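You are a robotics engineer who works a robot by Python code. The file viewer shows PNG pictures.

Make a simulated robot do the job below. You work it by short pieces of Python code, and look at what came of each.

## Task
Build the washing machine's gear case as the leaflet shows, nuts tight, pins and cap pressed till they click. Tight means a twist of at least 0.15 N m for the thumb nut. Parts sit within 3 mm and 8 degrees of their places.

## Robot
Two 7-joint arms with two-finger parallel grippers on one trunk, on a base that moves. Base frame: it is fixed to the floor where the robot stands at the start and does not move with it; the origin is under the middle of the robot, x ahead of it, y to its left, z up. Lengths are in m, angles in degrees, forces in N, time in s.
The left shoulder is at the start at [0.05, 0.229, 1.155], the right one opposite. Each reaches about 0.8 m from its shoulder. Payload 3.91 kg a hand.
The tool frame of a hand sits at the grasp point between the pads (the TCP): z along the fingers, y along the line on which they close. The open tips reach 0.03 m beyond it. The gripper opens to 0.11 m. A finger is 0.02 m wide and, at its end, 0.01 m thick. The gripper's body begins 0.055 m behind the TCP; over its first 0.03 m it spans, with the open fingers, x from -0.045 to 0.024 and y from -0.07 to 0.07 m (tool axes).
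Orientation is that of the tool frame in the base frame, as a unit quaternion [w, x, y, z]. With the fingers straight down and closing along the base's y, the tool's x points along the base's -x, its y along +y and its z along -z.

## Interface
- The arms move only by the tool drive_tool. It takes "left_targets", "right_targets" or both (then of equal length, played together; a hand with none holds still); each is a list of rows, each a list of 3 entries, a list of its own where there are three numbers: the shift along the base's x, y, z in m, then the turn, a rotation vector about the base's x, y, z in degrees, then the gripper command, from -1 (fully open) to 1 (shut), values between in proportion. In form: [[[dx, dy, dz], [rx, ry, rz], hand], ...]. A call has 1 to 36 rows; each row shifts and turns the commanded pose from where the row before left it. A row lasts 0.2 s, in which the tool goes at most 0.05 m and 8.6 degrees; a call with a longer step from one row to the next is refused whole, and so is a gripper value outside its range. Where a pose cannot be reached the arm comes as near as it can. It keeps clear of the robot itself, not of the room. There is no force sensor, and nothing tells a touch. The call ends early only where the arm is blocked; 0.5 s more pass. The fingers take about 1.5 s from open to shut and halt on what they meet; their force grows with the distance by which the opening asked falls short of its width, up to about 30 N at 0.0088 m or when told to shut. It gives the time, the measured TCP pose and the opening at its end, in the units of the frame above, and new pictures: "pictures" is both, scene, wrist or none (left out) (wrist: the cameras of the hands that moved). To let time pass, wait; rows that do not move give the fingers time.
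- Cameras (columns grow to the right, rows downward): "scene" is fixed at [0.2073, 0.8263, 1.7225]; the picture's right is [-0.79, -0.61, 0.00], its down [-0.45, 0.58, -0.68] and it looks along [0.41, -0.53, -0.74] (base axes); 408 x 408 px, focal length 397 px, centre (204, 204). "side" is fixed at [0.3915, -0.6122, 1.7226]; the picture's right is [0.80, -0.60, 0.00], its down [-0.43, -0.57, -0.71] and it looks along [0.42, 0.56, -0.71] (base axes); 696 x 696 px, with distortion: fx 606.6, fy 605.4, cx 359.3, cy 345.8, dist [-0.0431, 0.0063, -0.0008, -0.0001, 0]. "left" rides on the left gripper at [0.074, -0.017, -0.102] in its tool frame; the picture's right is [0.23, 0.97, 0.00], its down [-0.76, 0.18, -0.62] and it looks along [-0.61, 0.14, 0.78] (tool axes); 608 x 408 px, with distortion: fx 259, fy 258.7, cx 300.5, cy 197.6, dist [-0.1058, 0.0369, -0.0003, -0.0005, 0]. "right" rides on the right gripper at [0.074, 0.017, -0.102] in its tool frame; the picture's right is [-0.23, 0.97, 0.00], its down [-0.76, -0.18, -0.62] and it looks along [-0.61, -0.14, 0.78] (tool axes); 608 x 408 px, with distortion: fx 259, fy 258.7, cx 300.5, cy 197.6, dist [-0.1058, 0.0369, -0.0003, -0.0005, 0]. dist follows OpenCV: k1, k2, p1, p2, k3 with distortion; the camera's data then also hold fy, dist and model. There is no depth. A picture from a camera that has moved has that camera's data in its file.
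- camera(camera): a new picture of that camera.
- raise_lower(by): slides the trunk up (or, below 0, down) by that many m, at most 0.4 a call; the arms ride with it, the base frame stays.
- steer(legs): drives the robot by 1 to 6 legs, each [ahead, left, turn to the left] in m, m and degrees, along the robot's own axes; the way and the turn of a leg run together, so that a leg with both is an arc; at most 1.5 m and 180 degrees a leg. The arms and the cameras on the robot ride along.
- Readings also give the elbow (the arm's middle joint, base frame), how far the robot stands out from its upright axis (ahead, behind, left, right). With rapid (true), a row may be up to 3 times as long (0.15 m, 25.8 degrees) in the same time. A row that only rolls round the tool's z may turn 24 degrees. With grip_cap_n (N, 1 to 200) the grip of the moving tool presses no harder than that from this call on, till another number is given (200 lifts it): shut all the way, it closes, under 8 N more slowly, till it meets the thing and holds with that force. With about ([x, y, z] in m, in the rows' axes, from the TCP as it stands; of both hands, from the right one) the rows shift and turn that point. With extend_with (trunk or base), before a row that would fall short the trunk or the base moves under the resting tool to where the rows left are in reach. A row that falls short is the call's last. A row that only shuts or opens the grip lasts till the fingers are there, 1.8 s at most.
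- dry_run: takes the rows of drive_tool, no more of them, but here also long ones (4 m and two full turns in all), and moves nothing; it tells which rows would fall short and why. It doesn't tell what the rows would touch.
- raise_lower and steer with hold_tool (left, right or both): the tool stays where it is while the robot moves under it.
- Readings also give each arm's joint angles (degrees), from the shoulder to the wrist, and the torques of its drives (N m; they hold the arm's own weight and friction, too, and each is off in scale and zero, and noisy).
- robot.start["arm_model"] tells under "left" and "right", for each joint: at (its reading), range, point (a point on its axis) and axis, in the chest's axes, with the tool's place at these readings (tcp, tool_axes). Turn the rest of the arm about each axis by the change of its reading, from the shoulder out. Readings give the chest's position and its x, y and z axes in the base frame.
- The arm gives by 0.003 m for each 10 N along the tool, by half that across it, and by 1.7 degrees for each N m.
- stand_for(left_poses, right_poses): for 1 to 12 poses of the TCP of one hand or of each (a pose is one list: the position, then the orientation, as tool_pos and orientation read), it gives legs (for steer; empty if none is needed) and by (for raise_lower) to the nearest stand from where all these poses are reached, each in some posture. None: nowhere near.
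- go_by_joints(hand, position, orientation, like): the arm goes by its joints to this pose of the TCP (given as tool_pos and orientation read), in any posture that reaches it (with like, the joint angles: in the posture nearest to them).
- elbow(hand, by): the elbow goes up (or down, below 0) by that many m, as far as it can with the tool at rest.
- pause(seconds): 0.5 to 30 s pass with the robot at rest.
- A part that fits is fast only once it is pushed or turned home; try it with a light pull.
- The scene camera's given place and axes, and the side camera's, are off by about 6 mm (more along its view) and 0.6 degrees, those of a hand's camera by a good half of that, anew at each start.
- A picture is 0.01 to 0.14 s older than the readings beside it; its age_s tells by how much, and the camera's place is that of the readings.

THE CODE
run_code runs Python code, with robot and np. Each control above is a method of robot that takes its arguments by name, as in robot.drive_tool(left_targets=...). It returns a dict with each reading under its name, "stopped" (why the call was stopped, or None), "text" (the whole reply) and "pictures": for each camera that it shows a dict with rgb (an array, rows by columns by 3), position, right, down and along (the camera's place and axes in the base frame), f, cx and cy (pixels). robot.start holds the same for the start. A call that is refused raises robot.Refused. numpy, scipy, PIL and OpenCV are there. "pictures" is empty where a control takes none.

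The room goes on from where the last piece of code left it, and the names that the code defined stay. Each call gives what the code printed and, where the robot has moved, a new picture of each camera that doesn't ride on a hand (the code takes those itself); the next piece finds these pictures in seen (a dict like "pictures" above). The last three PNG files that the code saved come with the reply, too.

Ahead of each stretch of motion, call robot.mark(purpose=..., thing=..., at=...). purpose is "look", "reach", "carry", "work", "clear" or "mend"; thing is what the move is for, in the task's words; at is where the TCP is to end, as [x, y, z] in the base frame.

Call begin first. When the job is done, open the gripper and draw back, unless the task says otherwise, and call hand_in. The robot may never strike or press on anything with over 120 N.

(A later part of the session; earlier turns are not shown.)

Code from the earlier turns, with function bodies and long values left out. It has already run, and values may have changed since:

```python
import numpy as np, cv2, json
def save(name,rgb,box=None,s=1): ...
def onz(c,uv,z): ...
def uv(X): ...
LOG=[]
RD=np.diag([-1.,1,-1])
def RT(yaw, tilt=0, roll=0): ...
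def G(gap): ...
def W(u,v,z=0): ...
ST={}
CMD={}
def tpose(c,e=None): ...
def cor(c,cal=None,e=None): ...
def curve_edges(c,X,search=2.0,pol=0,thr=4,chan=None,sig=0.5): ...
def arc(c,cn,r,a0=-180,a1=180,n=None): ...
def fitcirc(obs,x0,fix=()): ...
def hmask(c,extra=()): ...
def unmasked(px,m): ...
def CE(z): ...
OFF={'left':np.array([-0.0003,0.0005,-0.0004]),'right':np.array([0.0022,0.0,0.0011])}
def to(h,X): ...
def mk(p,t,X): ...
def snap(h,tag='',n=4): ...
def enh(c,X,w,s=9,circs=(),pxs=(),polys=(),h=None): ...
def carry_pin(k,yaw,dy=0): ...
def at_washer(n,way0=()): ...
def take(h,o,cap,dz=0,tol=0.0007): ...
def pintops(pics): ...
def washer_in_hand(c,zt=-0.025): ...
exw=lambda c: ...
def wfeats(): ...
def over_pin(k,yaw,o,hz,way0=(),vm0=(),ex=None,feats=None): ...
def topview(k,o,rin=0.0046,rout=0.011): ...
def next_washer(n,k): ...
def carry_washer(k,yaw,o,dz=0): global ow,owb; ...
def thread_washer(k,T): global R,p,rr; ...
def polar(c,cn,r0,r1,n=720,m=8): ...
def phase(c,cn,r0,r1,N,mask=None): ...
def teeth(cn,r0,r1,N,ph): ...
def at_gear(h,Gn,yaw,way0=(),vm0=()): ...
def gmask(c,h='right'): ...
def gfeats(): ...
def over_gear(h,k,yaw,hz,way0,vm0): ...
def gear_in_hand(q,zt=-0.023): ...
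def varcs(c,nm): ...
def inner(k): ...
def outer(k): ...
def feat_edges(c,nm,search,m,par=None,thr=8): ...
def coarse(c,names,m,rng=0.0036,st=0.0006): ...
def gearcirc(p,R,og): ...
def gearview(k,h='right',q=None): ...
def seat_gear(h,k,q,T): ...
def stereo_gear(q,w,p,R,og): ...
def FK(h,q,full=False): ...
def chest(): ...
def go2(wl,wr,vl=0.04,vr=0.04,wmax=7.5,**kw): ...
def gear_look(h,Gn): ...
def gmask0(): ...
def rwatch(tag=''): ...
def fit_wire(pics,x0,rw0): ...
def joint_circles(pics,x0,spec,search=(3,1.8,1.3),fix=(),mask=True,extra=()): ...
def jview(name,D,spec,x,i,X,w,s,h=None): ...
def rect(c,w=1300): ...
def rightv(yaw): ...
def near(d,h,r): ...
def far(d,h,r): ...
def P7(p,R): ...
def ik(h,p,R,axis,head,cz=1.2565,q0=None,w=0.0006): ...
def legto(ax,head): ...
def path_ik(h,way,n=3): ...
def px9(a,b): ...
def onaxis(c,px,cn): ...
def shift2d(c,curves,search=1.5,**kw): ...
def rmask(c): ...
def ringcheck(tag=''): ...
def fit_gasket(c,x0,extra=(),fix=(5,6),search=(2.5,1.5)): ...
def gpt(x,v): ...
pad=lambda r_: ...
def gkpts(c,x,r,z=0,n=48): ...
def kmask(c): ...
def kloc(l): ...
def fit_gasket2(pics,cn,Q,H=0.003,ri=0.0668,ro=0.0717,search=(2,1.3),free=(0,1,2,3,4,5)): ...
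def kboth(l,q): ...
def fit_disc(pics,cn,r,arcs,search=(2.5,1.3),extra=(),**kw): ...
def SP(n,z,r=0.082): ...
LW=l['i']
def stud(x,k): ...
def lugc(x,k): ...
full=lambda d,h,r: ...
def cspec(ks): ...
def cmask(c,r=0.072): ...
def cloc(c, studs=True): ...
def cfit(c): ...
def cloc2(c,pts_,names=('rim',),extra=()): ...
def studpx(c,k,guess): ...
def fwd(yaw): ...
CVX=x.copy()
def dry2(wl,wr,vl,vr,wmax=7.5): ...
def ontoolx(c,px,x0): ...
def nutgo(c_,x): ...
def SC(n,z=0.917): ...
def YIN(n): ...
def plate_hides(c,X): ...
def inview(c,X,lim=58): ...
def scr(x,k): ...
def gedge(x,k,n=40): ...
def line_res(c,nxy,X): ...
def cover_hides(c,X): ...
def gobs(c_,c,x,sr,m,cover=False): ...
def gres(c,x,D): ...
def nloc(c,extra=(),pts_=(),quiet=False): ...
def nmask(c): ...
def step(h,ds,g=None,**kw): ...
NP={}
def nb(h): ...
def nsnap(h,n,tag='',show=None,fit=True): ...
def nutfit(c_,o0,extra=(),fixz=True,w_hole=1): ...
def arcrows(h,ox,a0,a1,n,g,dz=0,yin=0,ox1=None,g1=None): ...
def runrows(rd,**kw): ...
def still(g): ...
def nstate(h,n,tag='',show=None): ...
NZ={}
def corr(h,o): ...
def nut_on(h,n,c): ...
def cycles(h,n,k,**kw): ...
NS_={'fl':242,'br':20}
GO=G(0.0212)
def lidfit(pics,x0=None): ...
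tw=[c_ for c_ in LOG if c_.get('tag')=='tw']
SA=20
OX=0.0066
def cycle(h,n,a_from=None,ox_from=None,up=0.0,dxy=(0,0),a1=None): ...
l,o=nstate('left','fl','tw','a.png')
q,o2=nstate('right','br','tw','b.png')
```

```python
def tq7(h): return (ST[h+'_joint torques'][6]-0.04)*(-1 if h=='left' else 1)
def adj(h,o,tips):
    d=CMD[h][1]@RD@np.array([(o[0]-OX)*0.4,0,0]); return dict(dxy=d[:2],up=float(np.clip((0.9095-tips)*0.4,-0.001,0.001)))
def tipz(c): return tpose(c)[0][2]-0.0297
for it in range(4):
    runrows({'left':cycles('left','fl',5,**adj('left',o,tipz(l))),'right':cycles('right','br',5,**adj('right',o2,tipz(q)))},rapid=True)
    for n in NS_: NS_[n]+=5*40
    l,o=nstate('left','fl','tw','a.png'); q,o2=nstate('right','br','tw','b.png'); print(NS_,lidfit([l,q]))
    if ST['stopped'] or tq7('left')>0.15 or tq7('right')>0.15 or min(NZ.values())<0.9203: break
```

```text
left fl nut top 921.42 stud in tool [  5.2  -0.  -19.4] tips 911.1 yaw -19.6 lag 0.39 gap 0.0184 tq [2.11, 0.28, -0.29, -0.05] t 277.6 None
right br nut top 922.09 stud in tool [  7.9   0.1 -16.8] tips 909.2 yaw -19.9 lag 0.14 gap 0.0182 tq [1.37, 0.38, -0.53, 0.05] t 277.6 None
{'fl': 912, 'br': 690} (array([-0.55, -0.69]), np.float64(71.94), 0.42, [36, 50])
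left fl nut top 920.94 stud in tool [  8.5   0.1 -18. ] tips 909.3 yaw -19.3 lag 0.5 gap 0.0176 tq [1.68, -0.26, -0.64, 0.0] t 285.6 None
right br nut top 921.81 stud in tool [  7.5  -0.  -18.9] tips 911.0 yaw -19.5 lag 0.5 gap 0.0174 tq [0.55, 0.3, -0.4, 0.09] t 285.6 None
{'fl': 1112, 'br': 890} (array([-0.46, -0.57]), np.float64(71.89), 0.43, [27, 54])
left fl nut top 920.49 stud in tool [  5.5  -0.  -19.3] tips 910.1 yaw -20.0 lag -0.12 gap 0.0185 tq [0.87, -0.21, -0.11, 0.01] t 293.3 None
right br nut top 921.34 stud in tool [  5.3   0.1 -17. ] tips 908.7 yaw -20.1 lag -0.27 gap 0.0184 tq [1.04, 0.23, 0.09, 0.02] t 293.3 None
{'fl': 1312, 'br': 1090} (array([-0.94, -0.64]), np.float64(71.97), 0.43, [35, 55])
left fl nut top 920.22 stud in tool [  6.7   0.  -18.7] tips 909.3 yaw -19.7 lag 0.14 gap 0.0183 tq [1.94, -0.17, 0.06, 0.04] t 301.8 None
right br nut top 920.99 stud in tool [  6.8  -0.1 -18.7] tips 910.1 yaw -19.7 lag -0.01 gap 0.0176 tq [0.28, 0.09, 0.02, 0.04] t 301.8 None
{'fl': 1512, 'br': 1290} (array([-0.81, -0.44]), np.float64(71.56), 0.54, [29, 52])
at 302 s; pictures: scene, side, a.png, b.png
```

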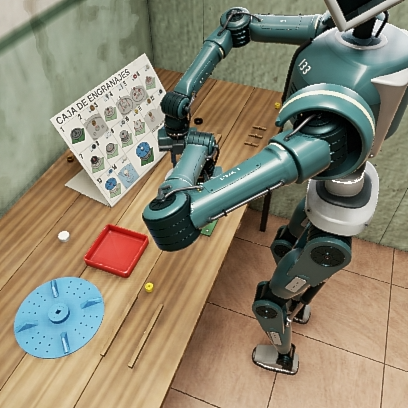

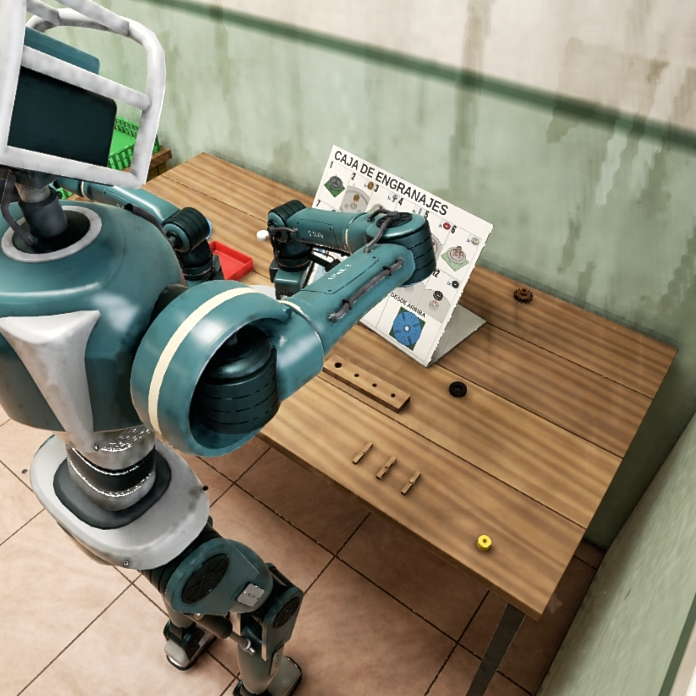

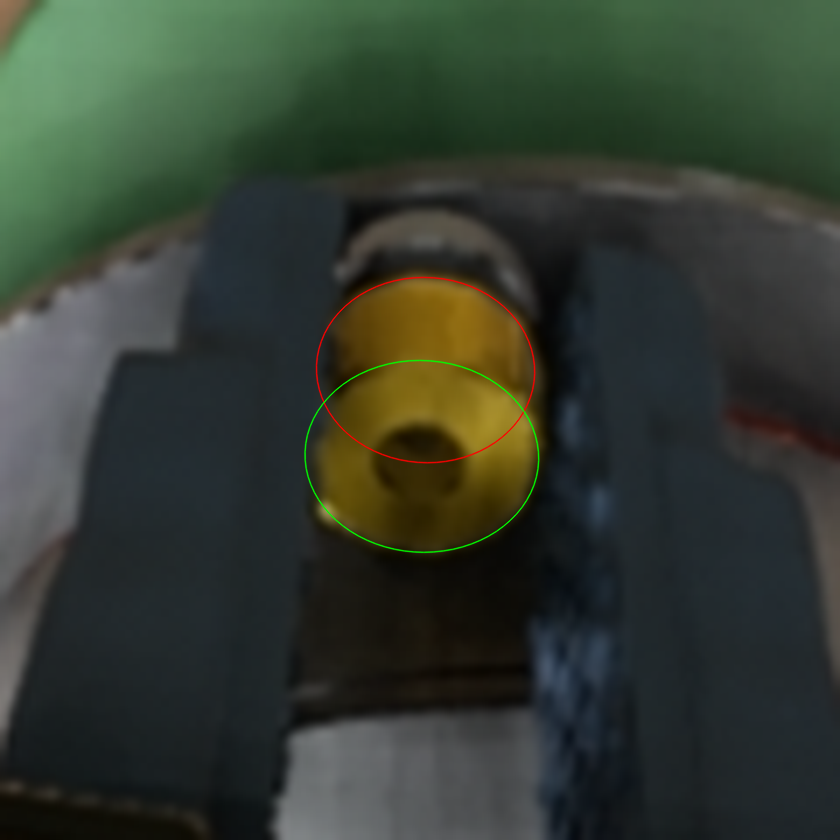

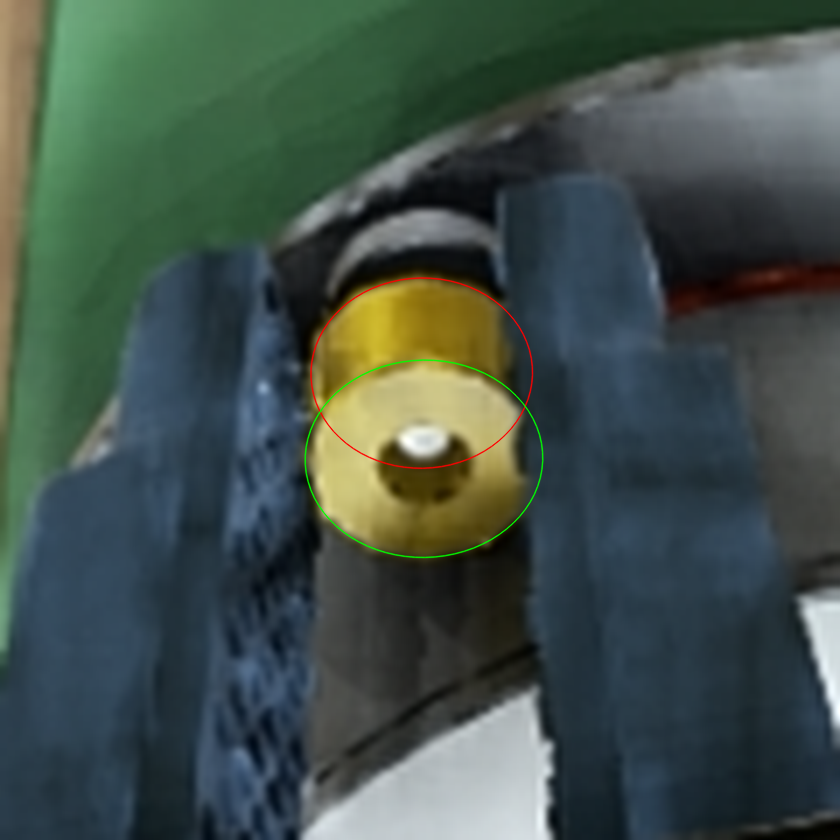

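```python
for it in range(6):
    runrows({'left':cycles('left','fl',2,**adj('left',o,tipz(l))),'right':cycles('right','br',2,**adj('right',o2,tipz(q)))},rapid=True)
    for n in NS_: NS_[n]+=2*40
    l,o=nstate('left','fl','tw','a.png'); q,o2=nstate('right','br','tw','b.png'); print(NS_)
    if ST['stopped'] or tq7('left')>0.12 or tq7('right')>0.12: break
```

```text
left fl nut top 920.17 stud in tool [  6.8  -0.1 -18.2] tips 908.7 yaw -19.5 lag 0.39 gap 0.0177 tq [1.73, -0.09, -0.49, -0.02] t 305.3 None
right br nut top 920.78 stud in tool [  7.3   0.  -19. ] tips 910.1 yaw -20.3 lag -0.37 gap 0.0185 tq [-0.61, -0.2, -0.3, -0.07] t 305.3 None
{'fl': 1592, 'br': 1370}
left fl nut top 919.97 stud in tool [  6.6  -0.  -19.3] tips 909.6 yaw -20.1 lag -0.12 gap 0.0177 tq [1.77, 0.09, -0.16, 0.03] t 308.7 None
right br nut top 920.62 stud in tool [  4.7  -0.1 -19.5] tips 910.4 yaw -20.0 lag -0.12 gap 0.0191 tq [-0.62, -0.07, 0.46, 0.08] t 308.7 None
{'fl': 1672, 'br': 1450}
left fl nut top 919.86 stud in tool [  6.7  -0.  -19.7] tips 909.9 yaw -20.2 lag -0.27 gap 0.0177 tq [1.72, 0.27, -0.19, 0.0] t 312.5 None
right br nut top 920.53 stud in tool [  7.7  -0.  -18.4] tips 909.2 yaw -19.8 lag 0.24 gap 0.0172 tq [0.55, -0.18, -0.22, 0.09] t 312.5 None
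{'fl': 1752, 'br': 1530}
left fl nut top 919.72 stud in tool [  7.3  -0.  -19.5] tips 909.5 yaw -20.0 lag -0.01 gap 0.0176 tq [1.17, -0.17, 0.45, 0.12] t 315.8 None
right br nut top 920.37 stud in tool [  6.2  -0.  -20. ] tips 910.7 yaw -20.0 lag -0.27 gap 0.0176 tq [-0.36, -0.38, -0.32, 0.05] t 315.8 None
{'fl': 1832, 'br': 1610}
left fl nut top 919.52 stud in tool [  6.9  -0.1 -19.9] tips 909.7 yaw -20.1 lag -0.12 gap 0.0182 tq [1.15, -0.11, 0.62, 0.01] t 319.2 None
right br nut top 920.05 stud in tool [  6.3   0.  -19.8] tips 910.2 yaw -20.2 lag -0.27 gap 0.0177 tq [-0.59, -0.01, 0.62, 0.06] t 319.2 None
{'fl': 1912, 'br': 1690}
left fl nut top 919.25 stud in tool [  6.5  -0.1 -20.3] tips 909.9 yaw -19.8 lag -0.01 gap 0.0188 tq [1.31, -0.42, 0.08, -0.01] t 322.5 None
right br nut top 920.1 stud in tool [  6.1   0.1 -18.7] tips 909.2 yaw -19.9 lag 0.14 gap 0.0176 tq [1.22, 0.28, 0.04, -0.01] t 322.5 None
{'fl': 1992, 'br': 1770}
at 322 s; pictures: scene, side, a.png, b.png
```

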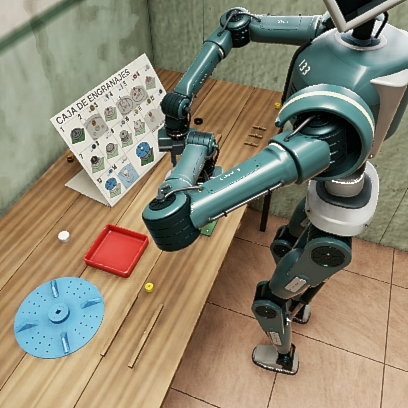

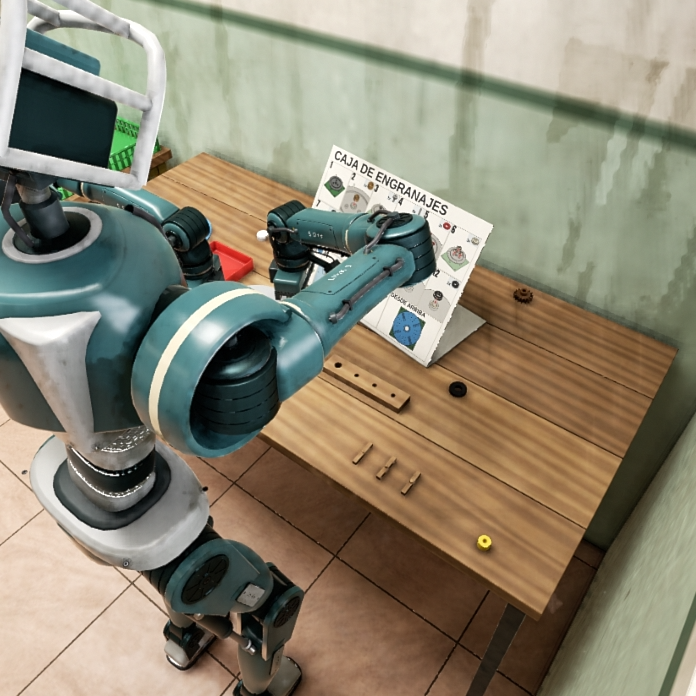

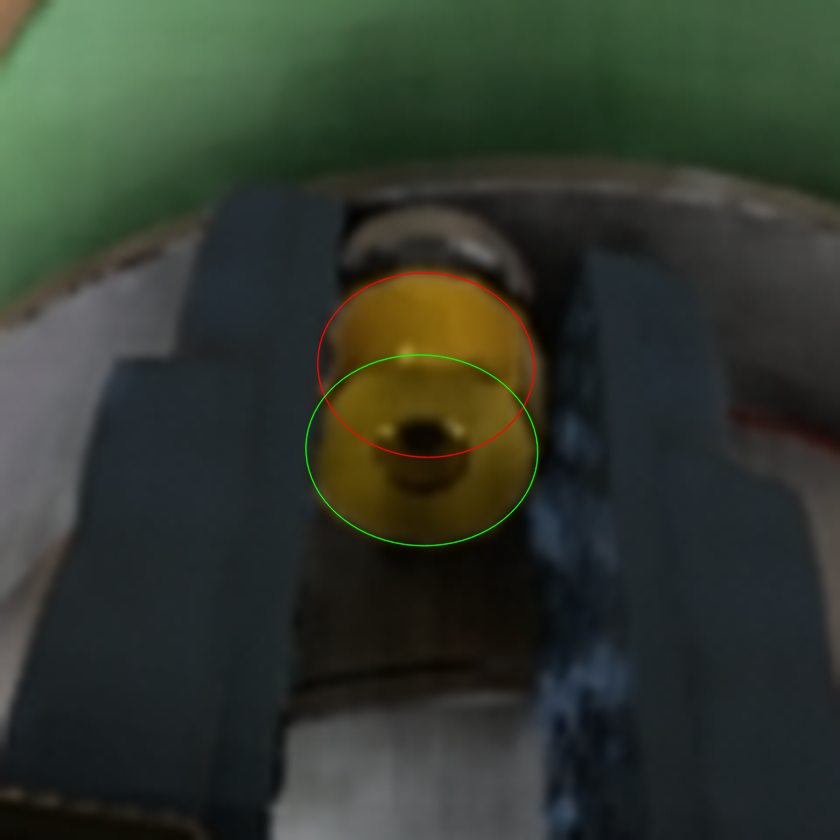

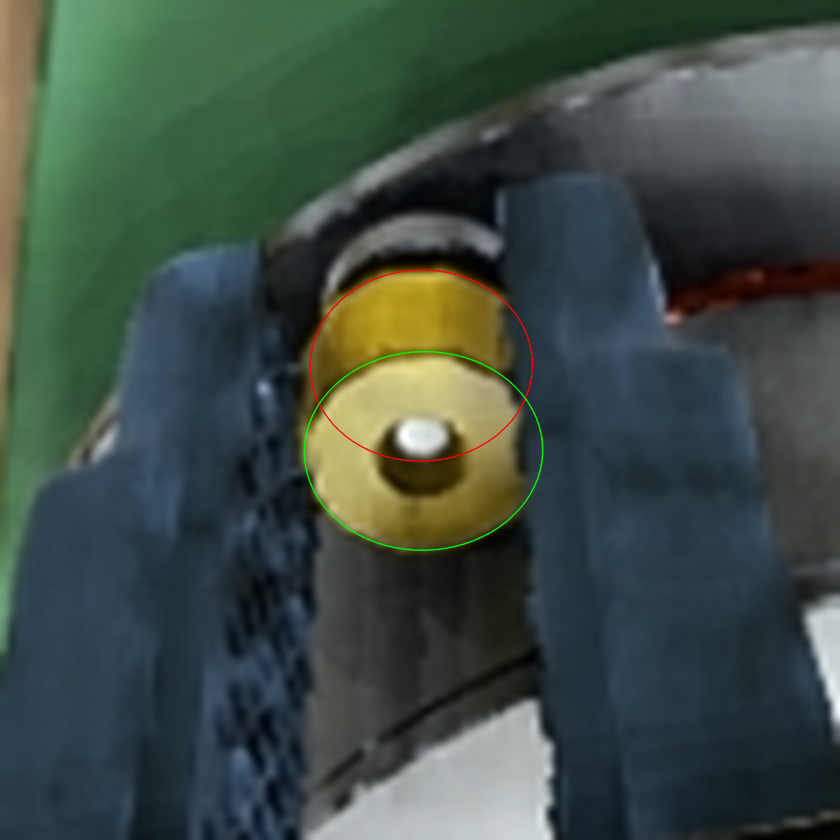

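```python
for it in range(4):
    runrows({'left':cycles('left','fl',2,**adj('left',o,tipz(l)+0.001)),'right':cycles('right','br',2,**adj('right',o2,tipz(q)+0.001))},rapid=True)
    for n in NS_: NS_[n]+=2*40
    l,o=nstate('left','fl','tw','a.png'); q,o2=nstate('right','br','tw','b.png'); print(NS_)
    if ST['stopped'] or tq7('left')>0.12 or tq7('right')>0.12: break
```

```text
left fl nut top 919.56 stud in tool [  6.2  -0.1 -18.8] tips 908.7 yaw -19.7 lag -0.01 gap 0.0181 tq [0.69, -0.51, 0.21, -0.12] t 325.8 None
right br nut top 919.91 stud in tool [  6.4  -0.  -18.8] tips 909.1 yaw -20.0 lag -0.01 gap 0.018 tq [0.55, 0.14, 0.46, 0.0] t 325.8 None
{'fl': 2072, 'br': 1850}
at 326 s; pictures: scene, side, a.png, b.png
```

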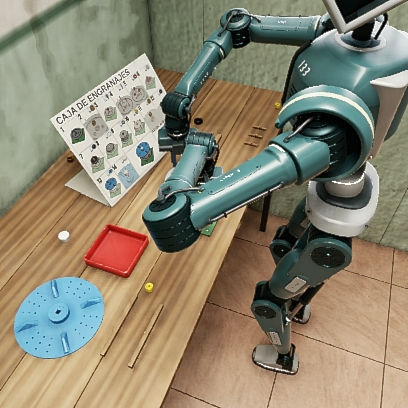

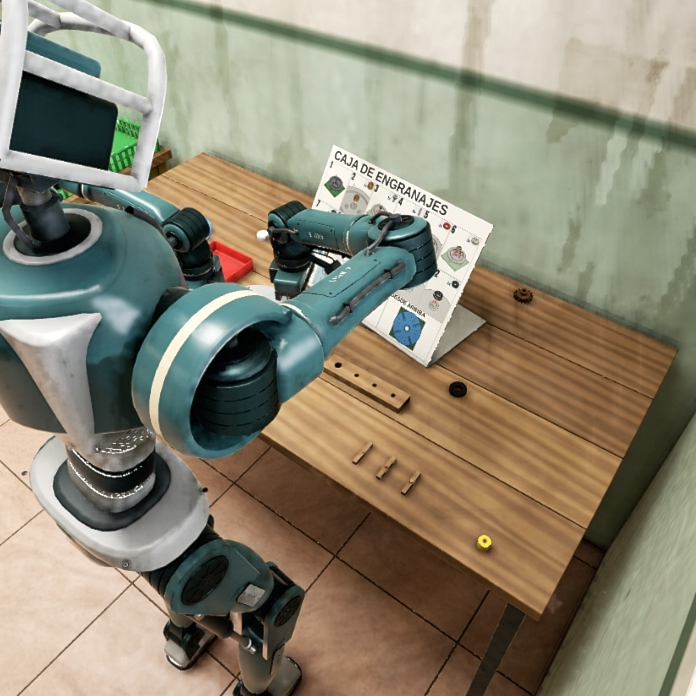

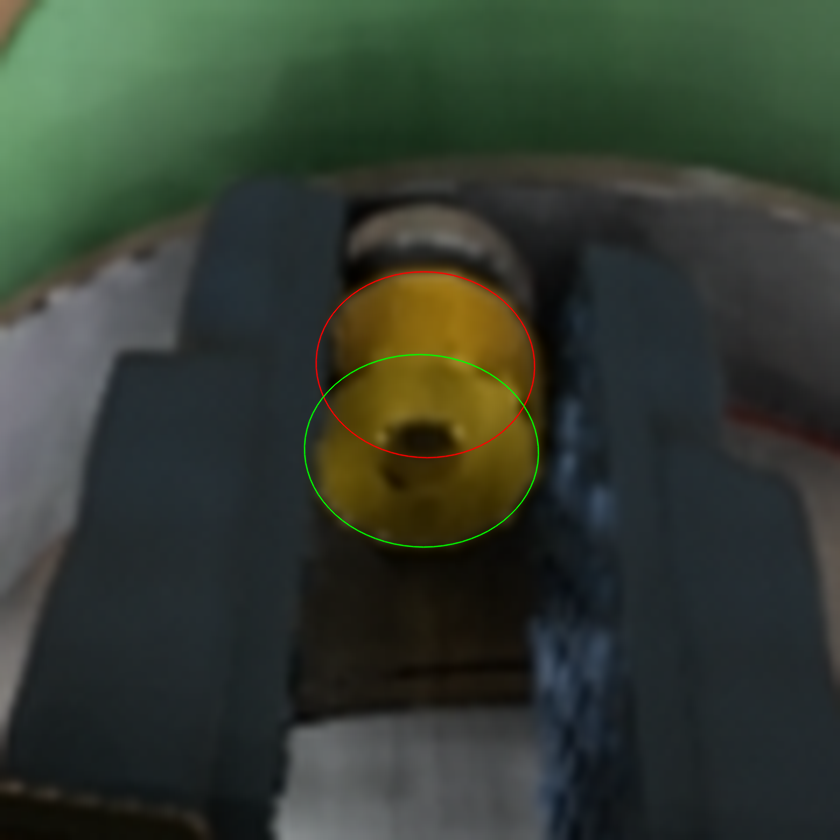

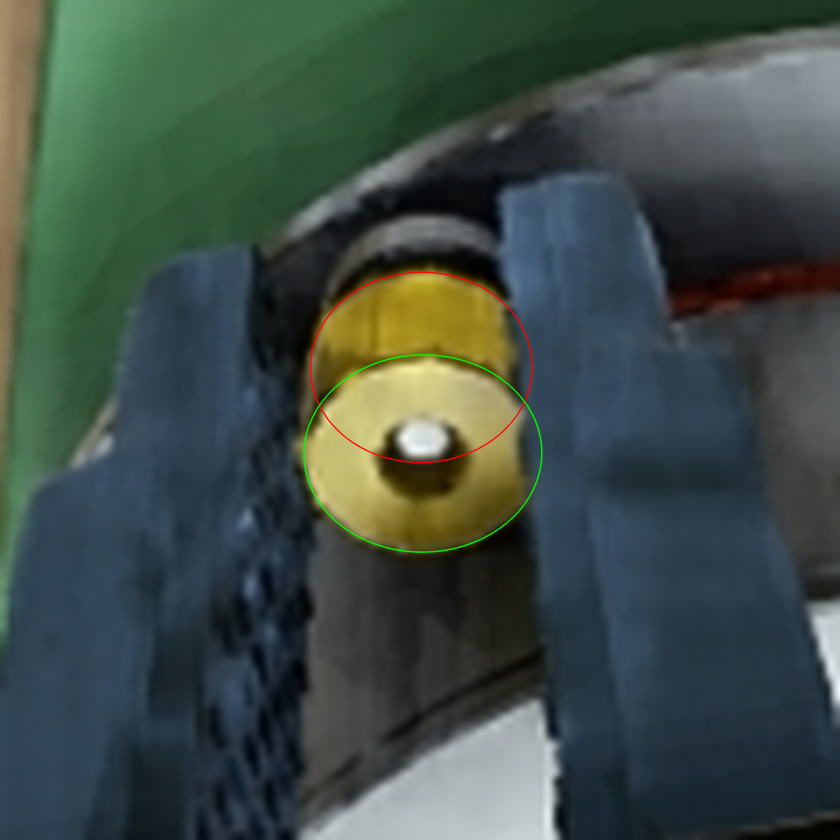

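```python
r=robot.camera(camera='left'); print(r.keys())
if 'left_joint torques' in r:
    T_=np.array([[ (lambda r:(r['left_joint torques'][6],r['right_joint torques'][6]))(robot.camera(camera='scene'))] for i in range(6)]); print(T_.reshape(-1,2))
r=robot.dry_run(left_targets=[still(1)]); print(r.keys())
```

```text
dict_keys(['stopped', 'text', 'taken', 'pictures'])
dict_keys(['stopped', 'text', 'every row is in reach', 'pictures'])
at 326 s; pictures: scene, side
```

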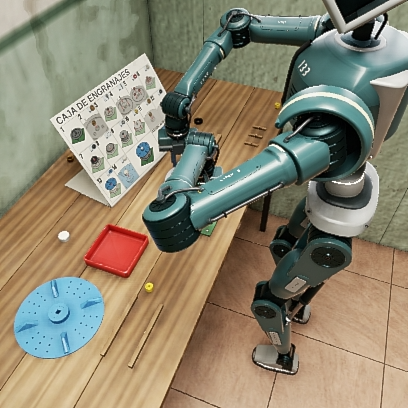

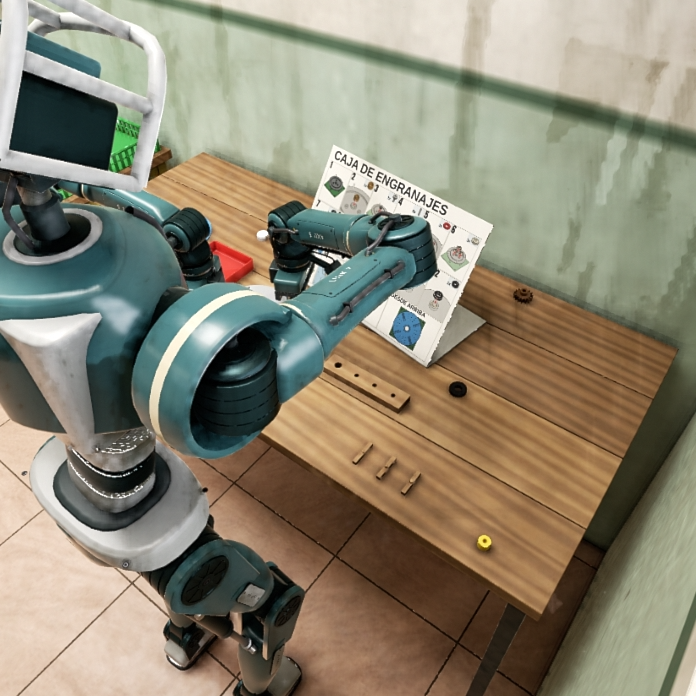

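```python
for it in range(4):
    runrows({'left':cycles('left','fl',1,**adj('left',o,tipz(l)+0.001)),'right':cycles('right','br',1,**adj('right',o2,tipz(q)+0.001))},rapid=True)
    for n in NS_: NS_[n]+=40
    l,o=nstate('left','fl','tw','a.png'); q,o2=nstate('right','br','tw','b.png'); print(NS_)
    if ST['stopped'] or tq7('left')>0.22 or tq7('right')>0.22: break
```

```text
left fl nut top 919.21 stud in tool [  7.3   0.1 -19.1] tips 908.7 yaw -19.6 lag 0.35 gap 0.0178 tq [0.99, -0.47, -0.34, -0.19] t 327.9 None
right br nut top 919.82 stud in tool [  7.5   0.  -18.8] tips 908.9 yaw -19.8 lag 0.14 gap 0.0174 tq [1.09, 0.22, -0.29, 0.08] t 327.9 None
{'fl': 2112, 'br': 1890}
at 328 s; pictures: scene, side, a.png, b.png
```

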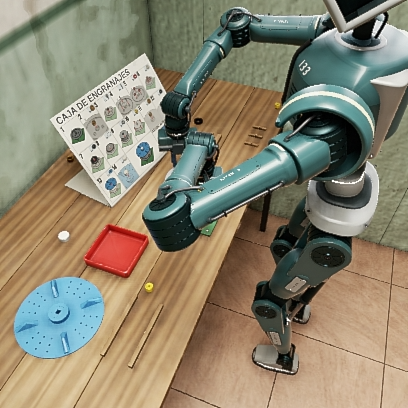

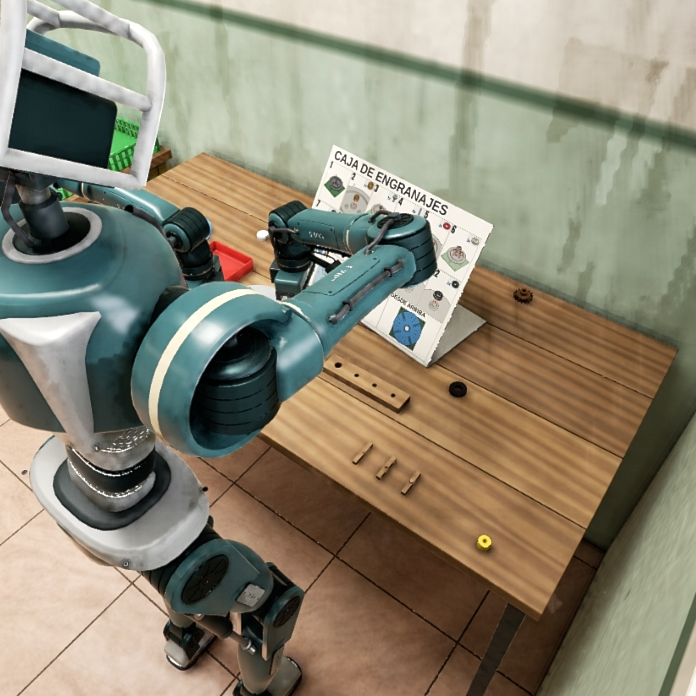

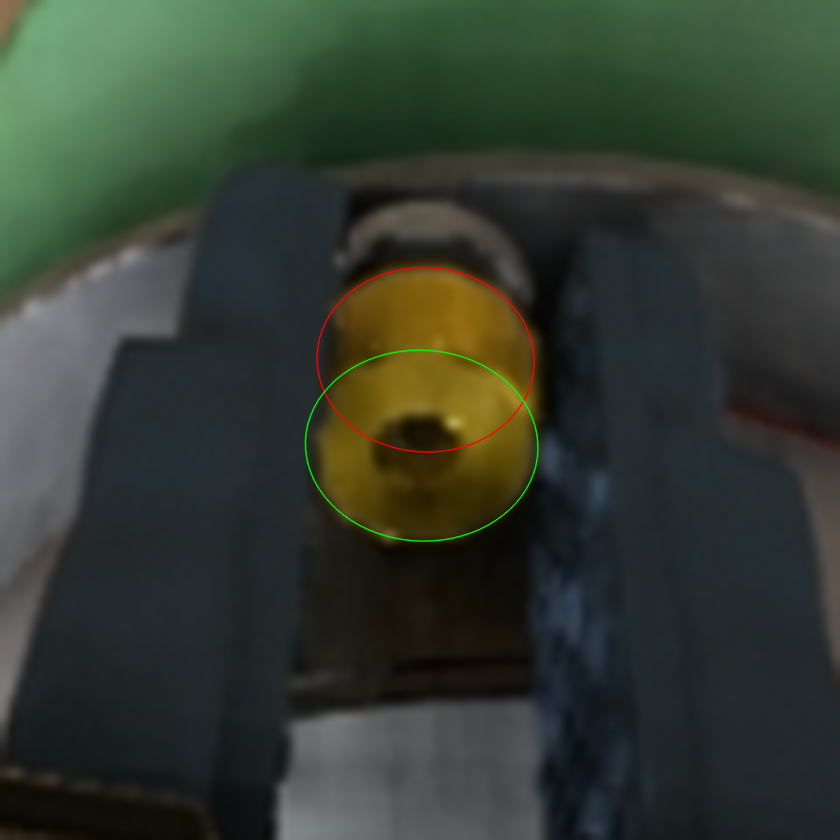

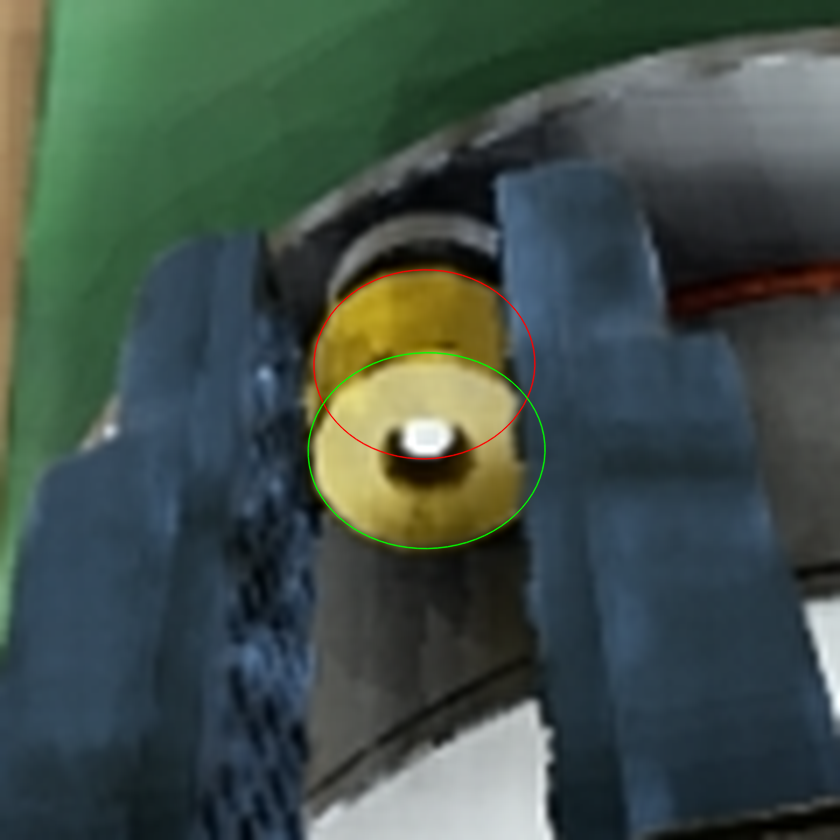

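```python
def tq7(h): return (ST[h+'_joint torques'][6]-(0.01 if h=='left' else 0.05))*(-1 if h=='left' else 1)
runrows({'left':cycles('left','fl',1,**adj('left',o,tipz(l)+0.001)),'right':cycles('right','br',1,**adj('right',o2,tipz(q)+0.001))},rapid=True,grip_cap_n=25)
for n in NS_: NS_[n]+=40
l,o=nstate('left','fl','tw','a.png'); q,o2=nstate('right','br','tw','b.png'); print(NS_,tq7('left'),tq7('right'))
```

```text
left fl nut top 919.22 stud in tool [  7.3   0.1 -19.1] tips 908.6 yaw -19.4 lag 0.5 gap 0.0176 tq [1.98, 0.12, -0.65, -0.27] t 329.9 None
right br nut top 919.9 stud in tool [  6.7   0.1 -18. ] tips 908.2 yaw -19.8 lag 0.24 gap 0.0185 tq [0.08, -0.11, -0.48, 0.15] t 329.9 None
{'fl': 2152, 'br': 1930} 0.28 0.09999999999999999
at 330 s; pictures: scene, side, a.png, b.png
```

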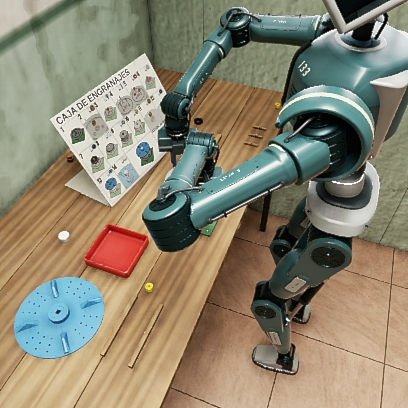

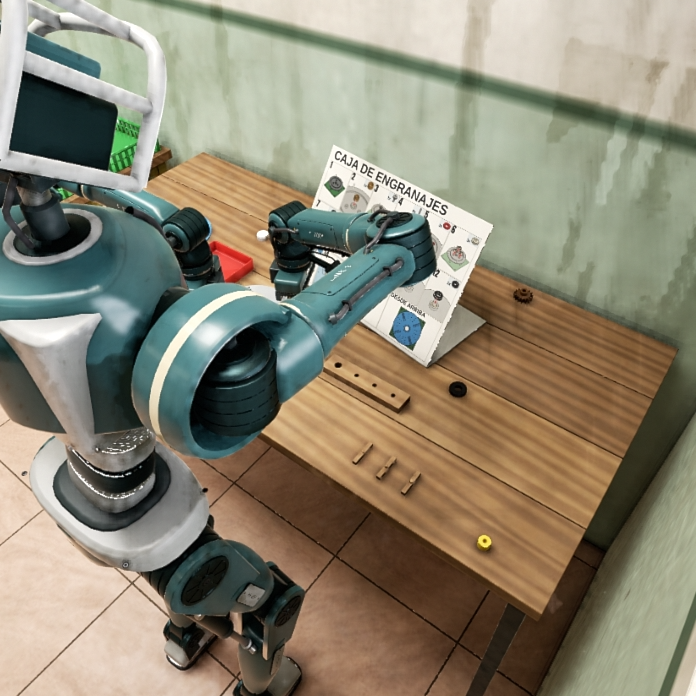

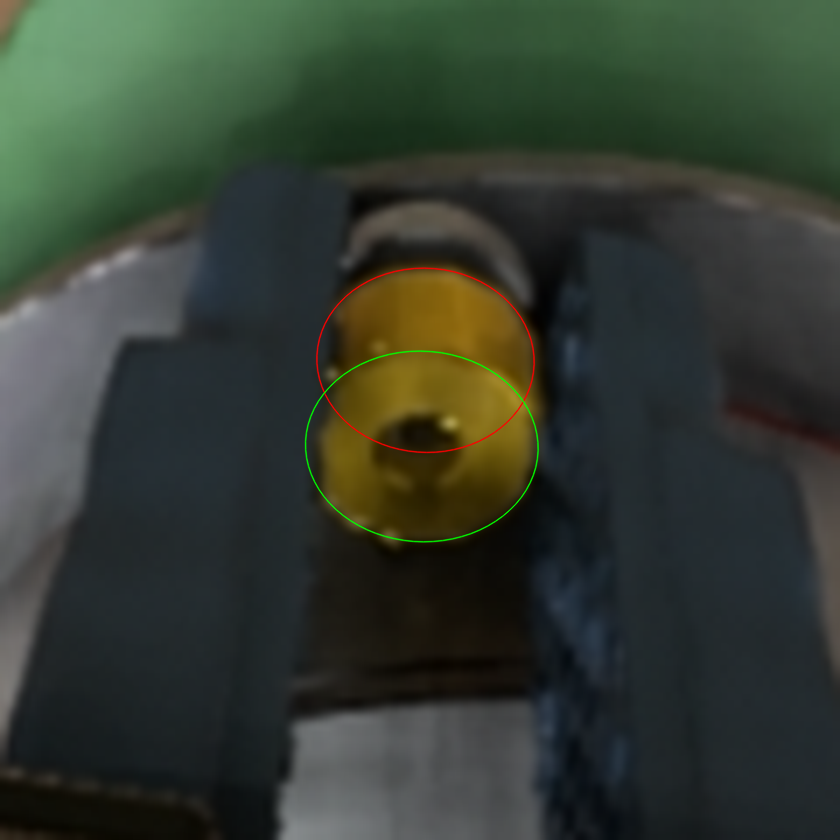

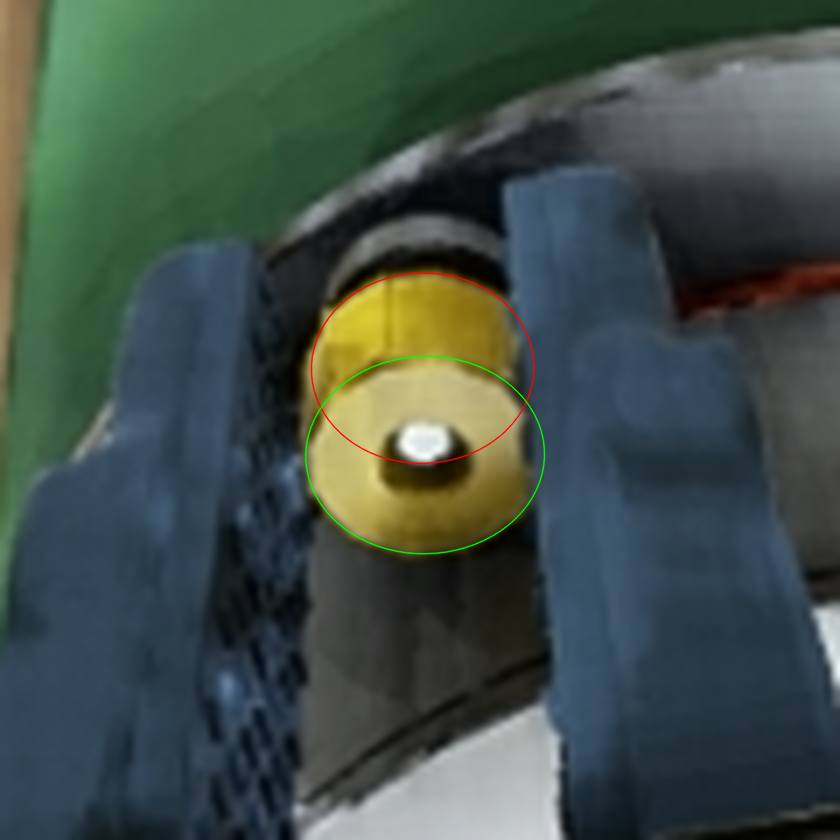

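```python
def finish(h,n,o_,c_,first=2,mx=8):
    hit=0
    for it in range(mx):
        k=first if it==0 else 1
        runrows({h:cycles(h,n,k,**adj(h,o_,tipz(c_)+0.001))},rapid=True,grip_cap_n=25); NS_[n]+=40*k
        c_,o_=nstate(h,n,'tw','b.png'); print('   ',NS_[n],'twist',round(tq7(h),2))
        hit+=tq7(h)>0.13
        if ST['stopped'] or (tq7(h)>0.22 and hit>=2): break
    return c_,o_
q,o2=finish('right','br',o2,q)
```

```text
right br nut top 919.66 stud in tool [  7.3  -0.1 -18.5] tips 908.5 yaw -19.9 lag 0.14 gap 0.0176 tq [0.02, -0.23, -0.5, 0.19] t 333.4 None
    2010 twist 0.14
right br nut top 919.64 stud in tool [  6.6   0.  -19.4] tips 909.4 yaw -19.7 lag 0.24 gap 0.0186 tq [-0.56, -0.32, -0.83, 0.21] t 335.3 None
    2050 twist 0.16
right br nut top 919.49 stud in tool [  5.7  -0.  -18.6] tips 908.4 yaw -19.4 lag 0.5 gap 0.0185 tq [0.08, 0.16, 0.52, 0.25] t 337.2 None
    2090 twist 0.2
right br nut top 919.65 stud in tool [  8.1   0.2 -18.8] tips 908.8 yaw -19.5 lag 0.39 gap 0.0183 tq [0.52, 0.38, -0.63, 0.3] t 339.1 None
    2130 twist 0.25
at 339 s; pictures: scene, side, b.png
```

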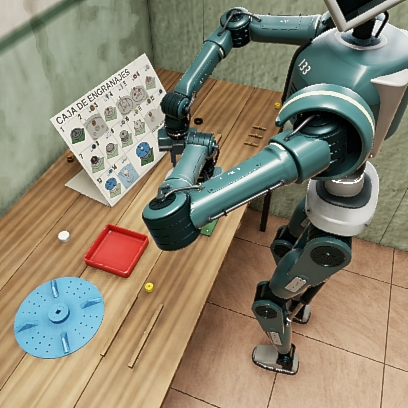

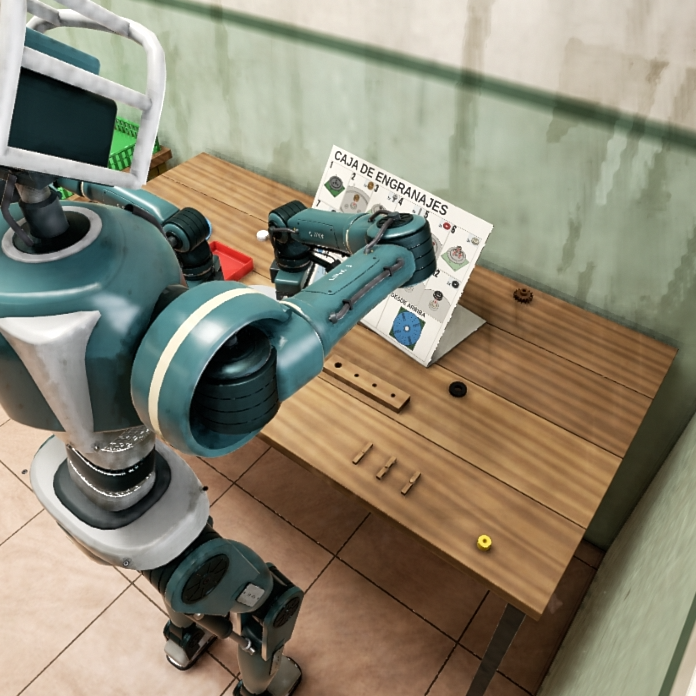

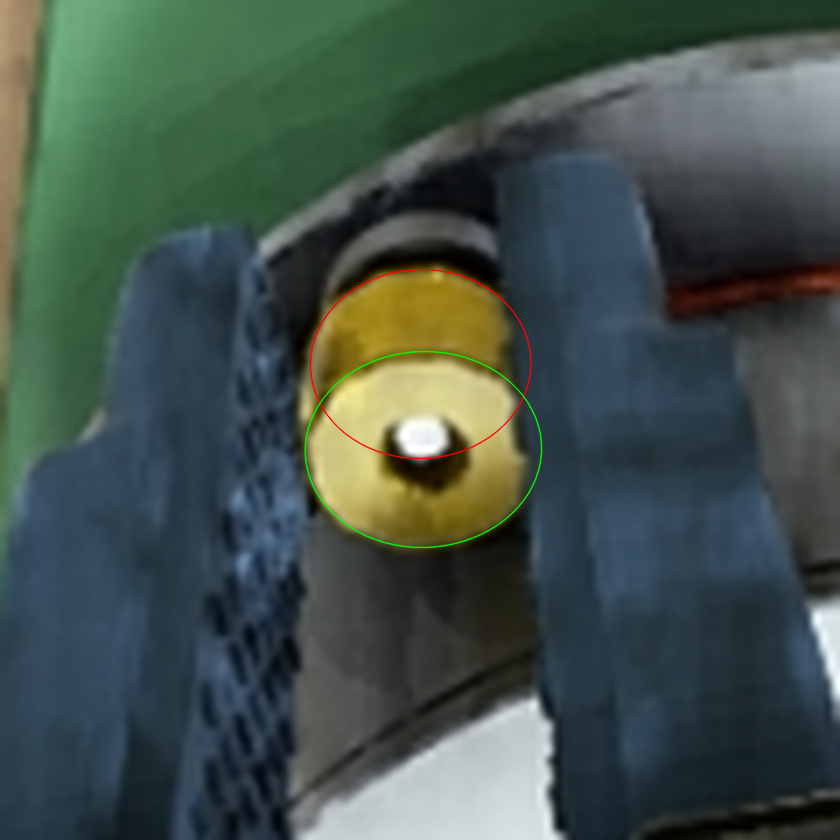

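```python
q,o2=finish('right','br',o2,q,first=1,mx=1)
```

```text
right br nut top 919.47 stud in tool [  5.8  -0.  -18.8] tips 908.6 yaw -19.6 lag 0.35 gap 0.0183 tq [-0.21, 0.0, -0.08, 0.31] t 341.2 None
    2170 twist 0.26
at 341 s; pictures: scene, side, b.png
```

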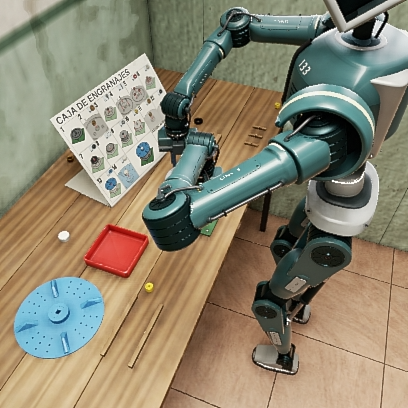

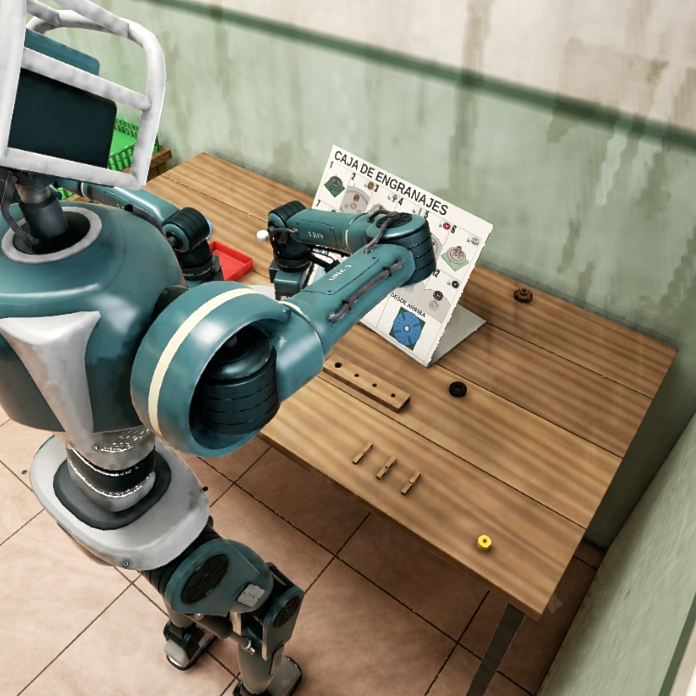

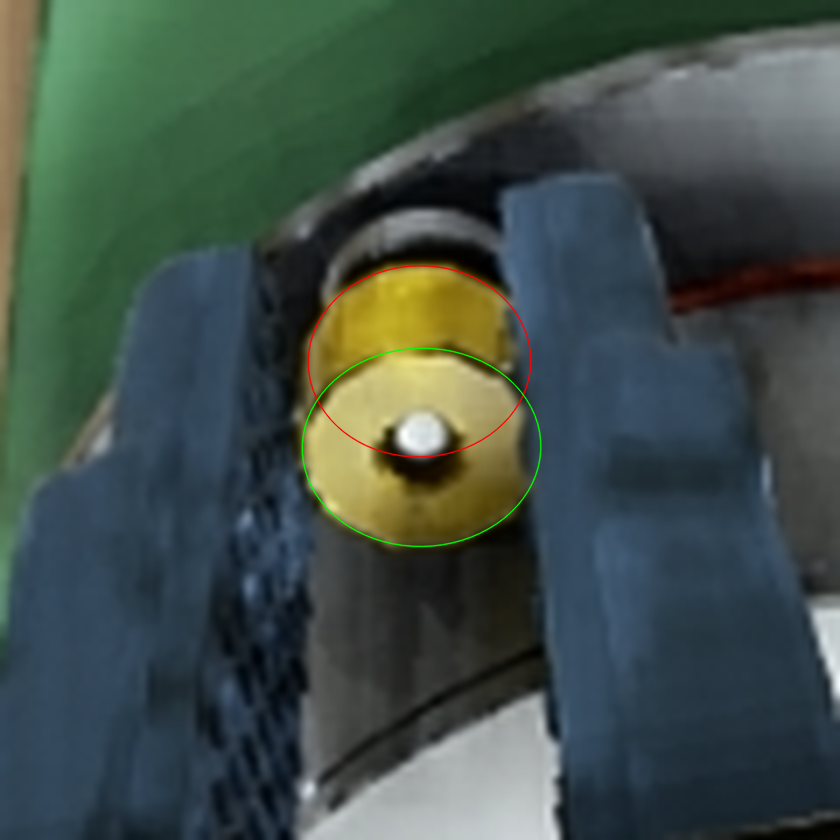

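```python
for px in[(927/2,78/2)]: print('bar end',uv(onz(cor(LOG[LW]),px,0.845)))
mk('clear','thumb nuts',CMD['left'][0]-0.02*fwd(YIN('fl'))+[0,0,0.02])
runrows({'left':[still(GO)],'right':[still(GO)]})
ND=np.r_[NP['D'][:2],0]; NB_=np.r_[NP['B'][:2],0]; yD,yB=105,-70; EO=0.0055
OFF['left']=np.array([0.0003,0.001,0.0]); OFF['right']=np.array([0,0,-0.0015])
wl=[(CMD['left'][0]-0.016*fwd(YIN('fl'))+[0,0,0.016],RT(YIN('fl')-10),G(0.026)),(W(0.715,0.15,0.975),RT(10),G(0.034)),(ND-EO*fwd(yD)+[0,-0.015,0.935],RT(yD-5),None),(to('left',ND-EO*fwd(yD)+[0,0,0.898]),RT(yD),None)]
wr=[(CMD['right'][0]-0.016*fwd(YIN('br'))+[0,0,0.016],RT(YIN('br')-10),G(0.026)),(W(0.80,-0.28,0.975),RT(-160),G(0.034)),(NB_-EO*fwd(yB)+[0,0.025,0.935],RT(yB-5),None),(to('right',NB_-EO*fwd(yB)+[0,0,0.898]),RT(yB),None)]
vl=[0.015,0.03,0.03,0.018]; vr=[0.015,0.04,0.04,0.018]
path_ik('right',wr,4)
if dry2(wl,wr,vl,vr,8):
    mk('reach','thumb nuts',ND+[0,0,0.872]); go2(wl,wr,vl,vr,wmax=8)
    l=snap('left','nut_pre'); q=snap('right','nut_pre')
    save('a.png',np.hstack([l['rgb'],q['rgb']]),s=1.3)
```

```text
bar end [0.781  0.3321 0.845 ]
3 [ 0.839 -0.128  0.959] 155 [  90.   14. -110.   91.  -91.   70.  120.] 0.0 elbow uv [ 0.76 -0.4   1.25]
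7 [ 0.814 -0.225  0.969] -176 [  94.   32. -113.  108.  -94.   69.   89.] 0.0 elbow uv [ 0.73 -0.49  1.27]
11 [ 0.781 -0.321  0.969] -148 [  96.   51. -117.  120.  -98.   68.   54.] 0.0 elbow uv [ 0.66 -0.58  1.27]
15 [ 0.737 -0.416  0.956] -119 [  97.   72. -123.  126. -104.   68.   12.] 0.0 elbow uv [ 0.57 -0.64  1.26]
19 [ 0.693 -0.511  0.942] -90 [  97.   94. -124.  126. -107.   69.  -38.] 0.0 elbow uv [ 0.45 -0.65  1.25]
23 [ 0.663 -0.585  0.9  ] -70 [  95.  102. -129.  116. -107.   61.  -74.] 0.0 elbow uv [ 0.41 -0.65  1.24]
23 24 every row is in reach
left t=347.2 pos [0.6454 0.4996 0.8972] uv [0.7597 0.2984] err_mm [ 0.1  2.7 -0.8] rot_err [-0.09  0.07  0.21] yaw 105.2 gap 0.0336 q [64.5, 80.0, -93.8, 106.4, -103.2, 63.7, -62.0] stop None
right t=347.2 pos [ 0.7991 -0.3757  0.8983] uv [ 0.6615 -0.5849] err_mm [-1.1 -0.1 -1.2] rot_err [-0.09  0.07  0.04] yaw -70.0 gap 0.0345 q [91.7, 101.3, -125.9, 116.2, -107.1, 60.1, -73.6] stop None
at 347 s; pictures: scene, side, a.png
```

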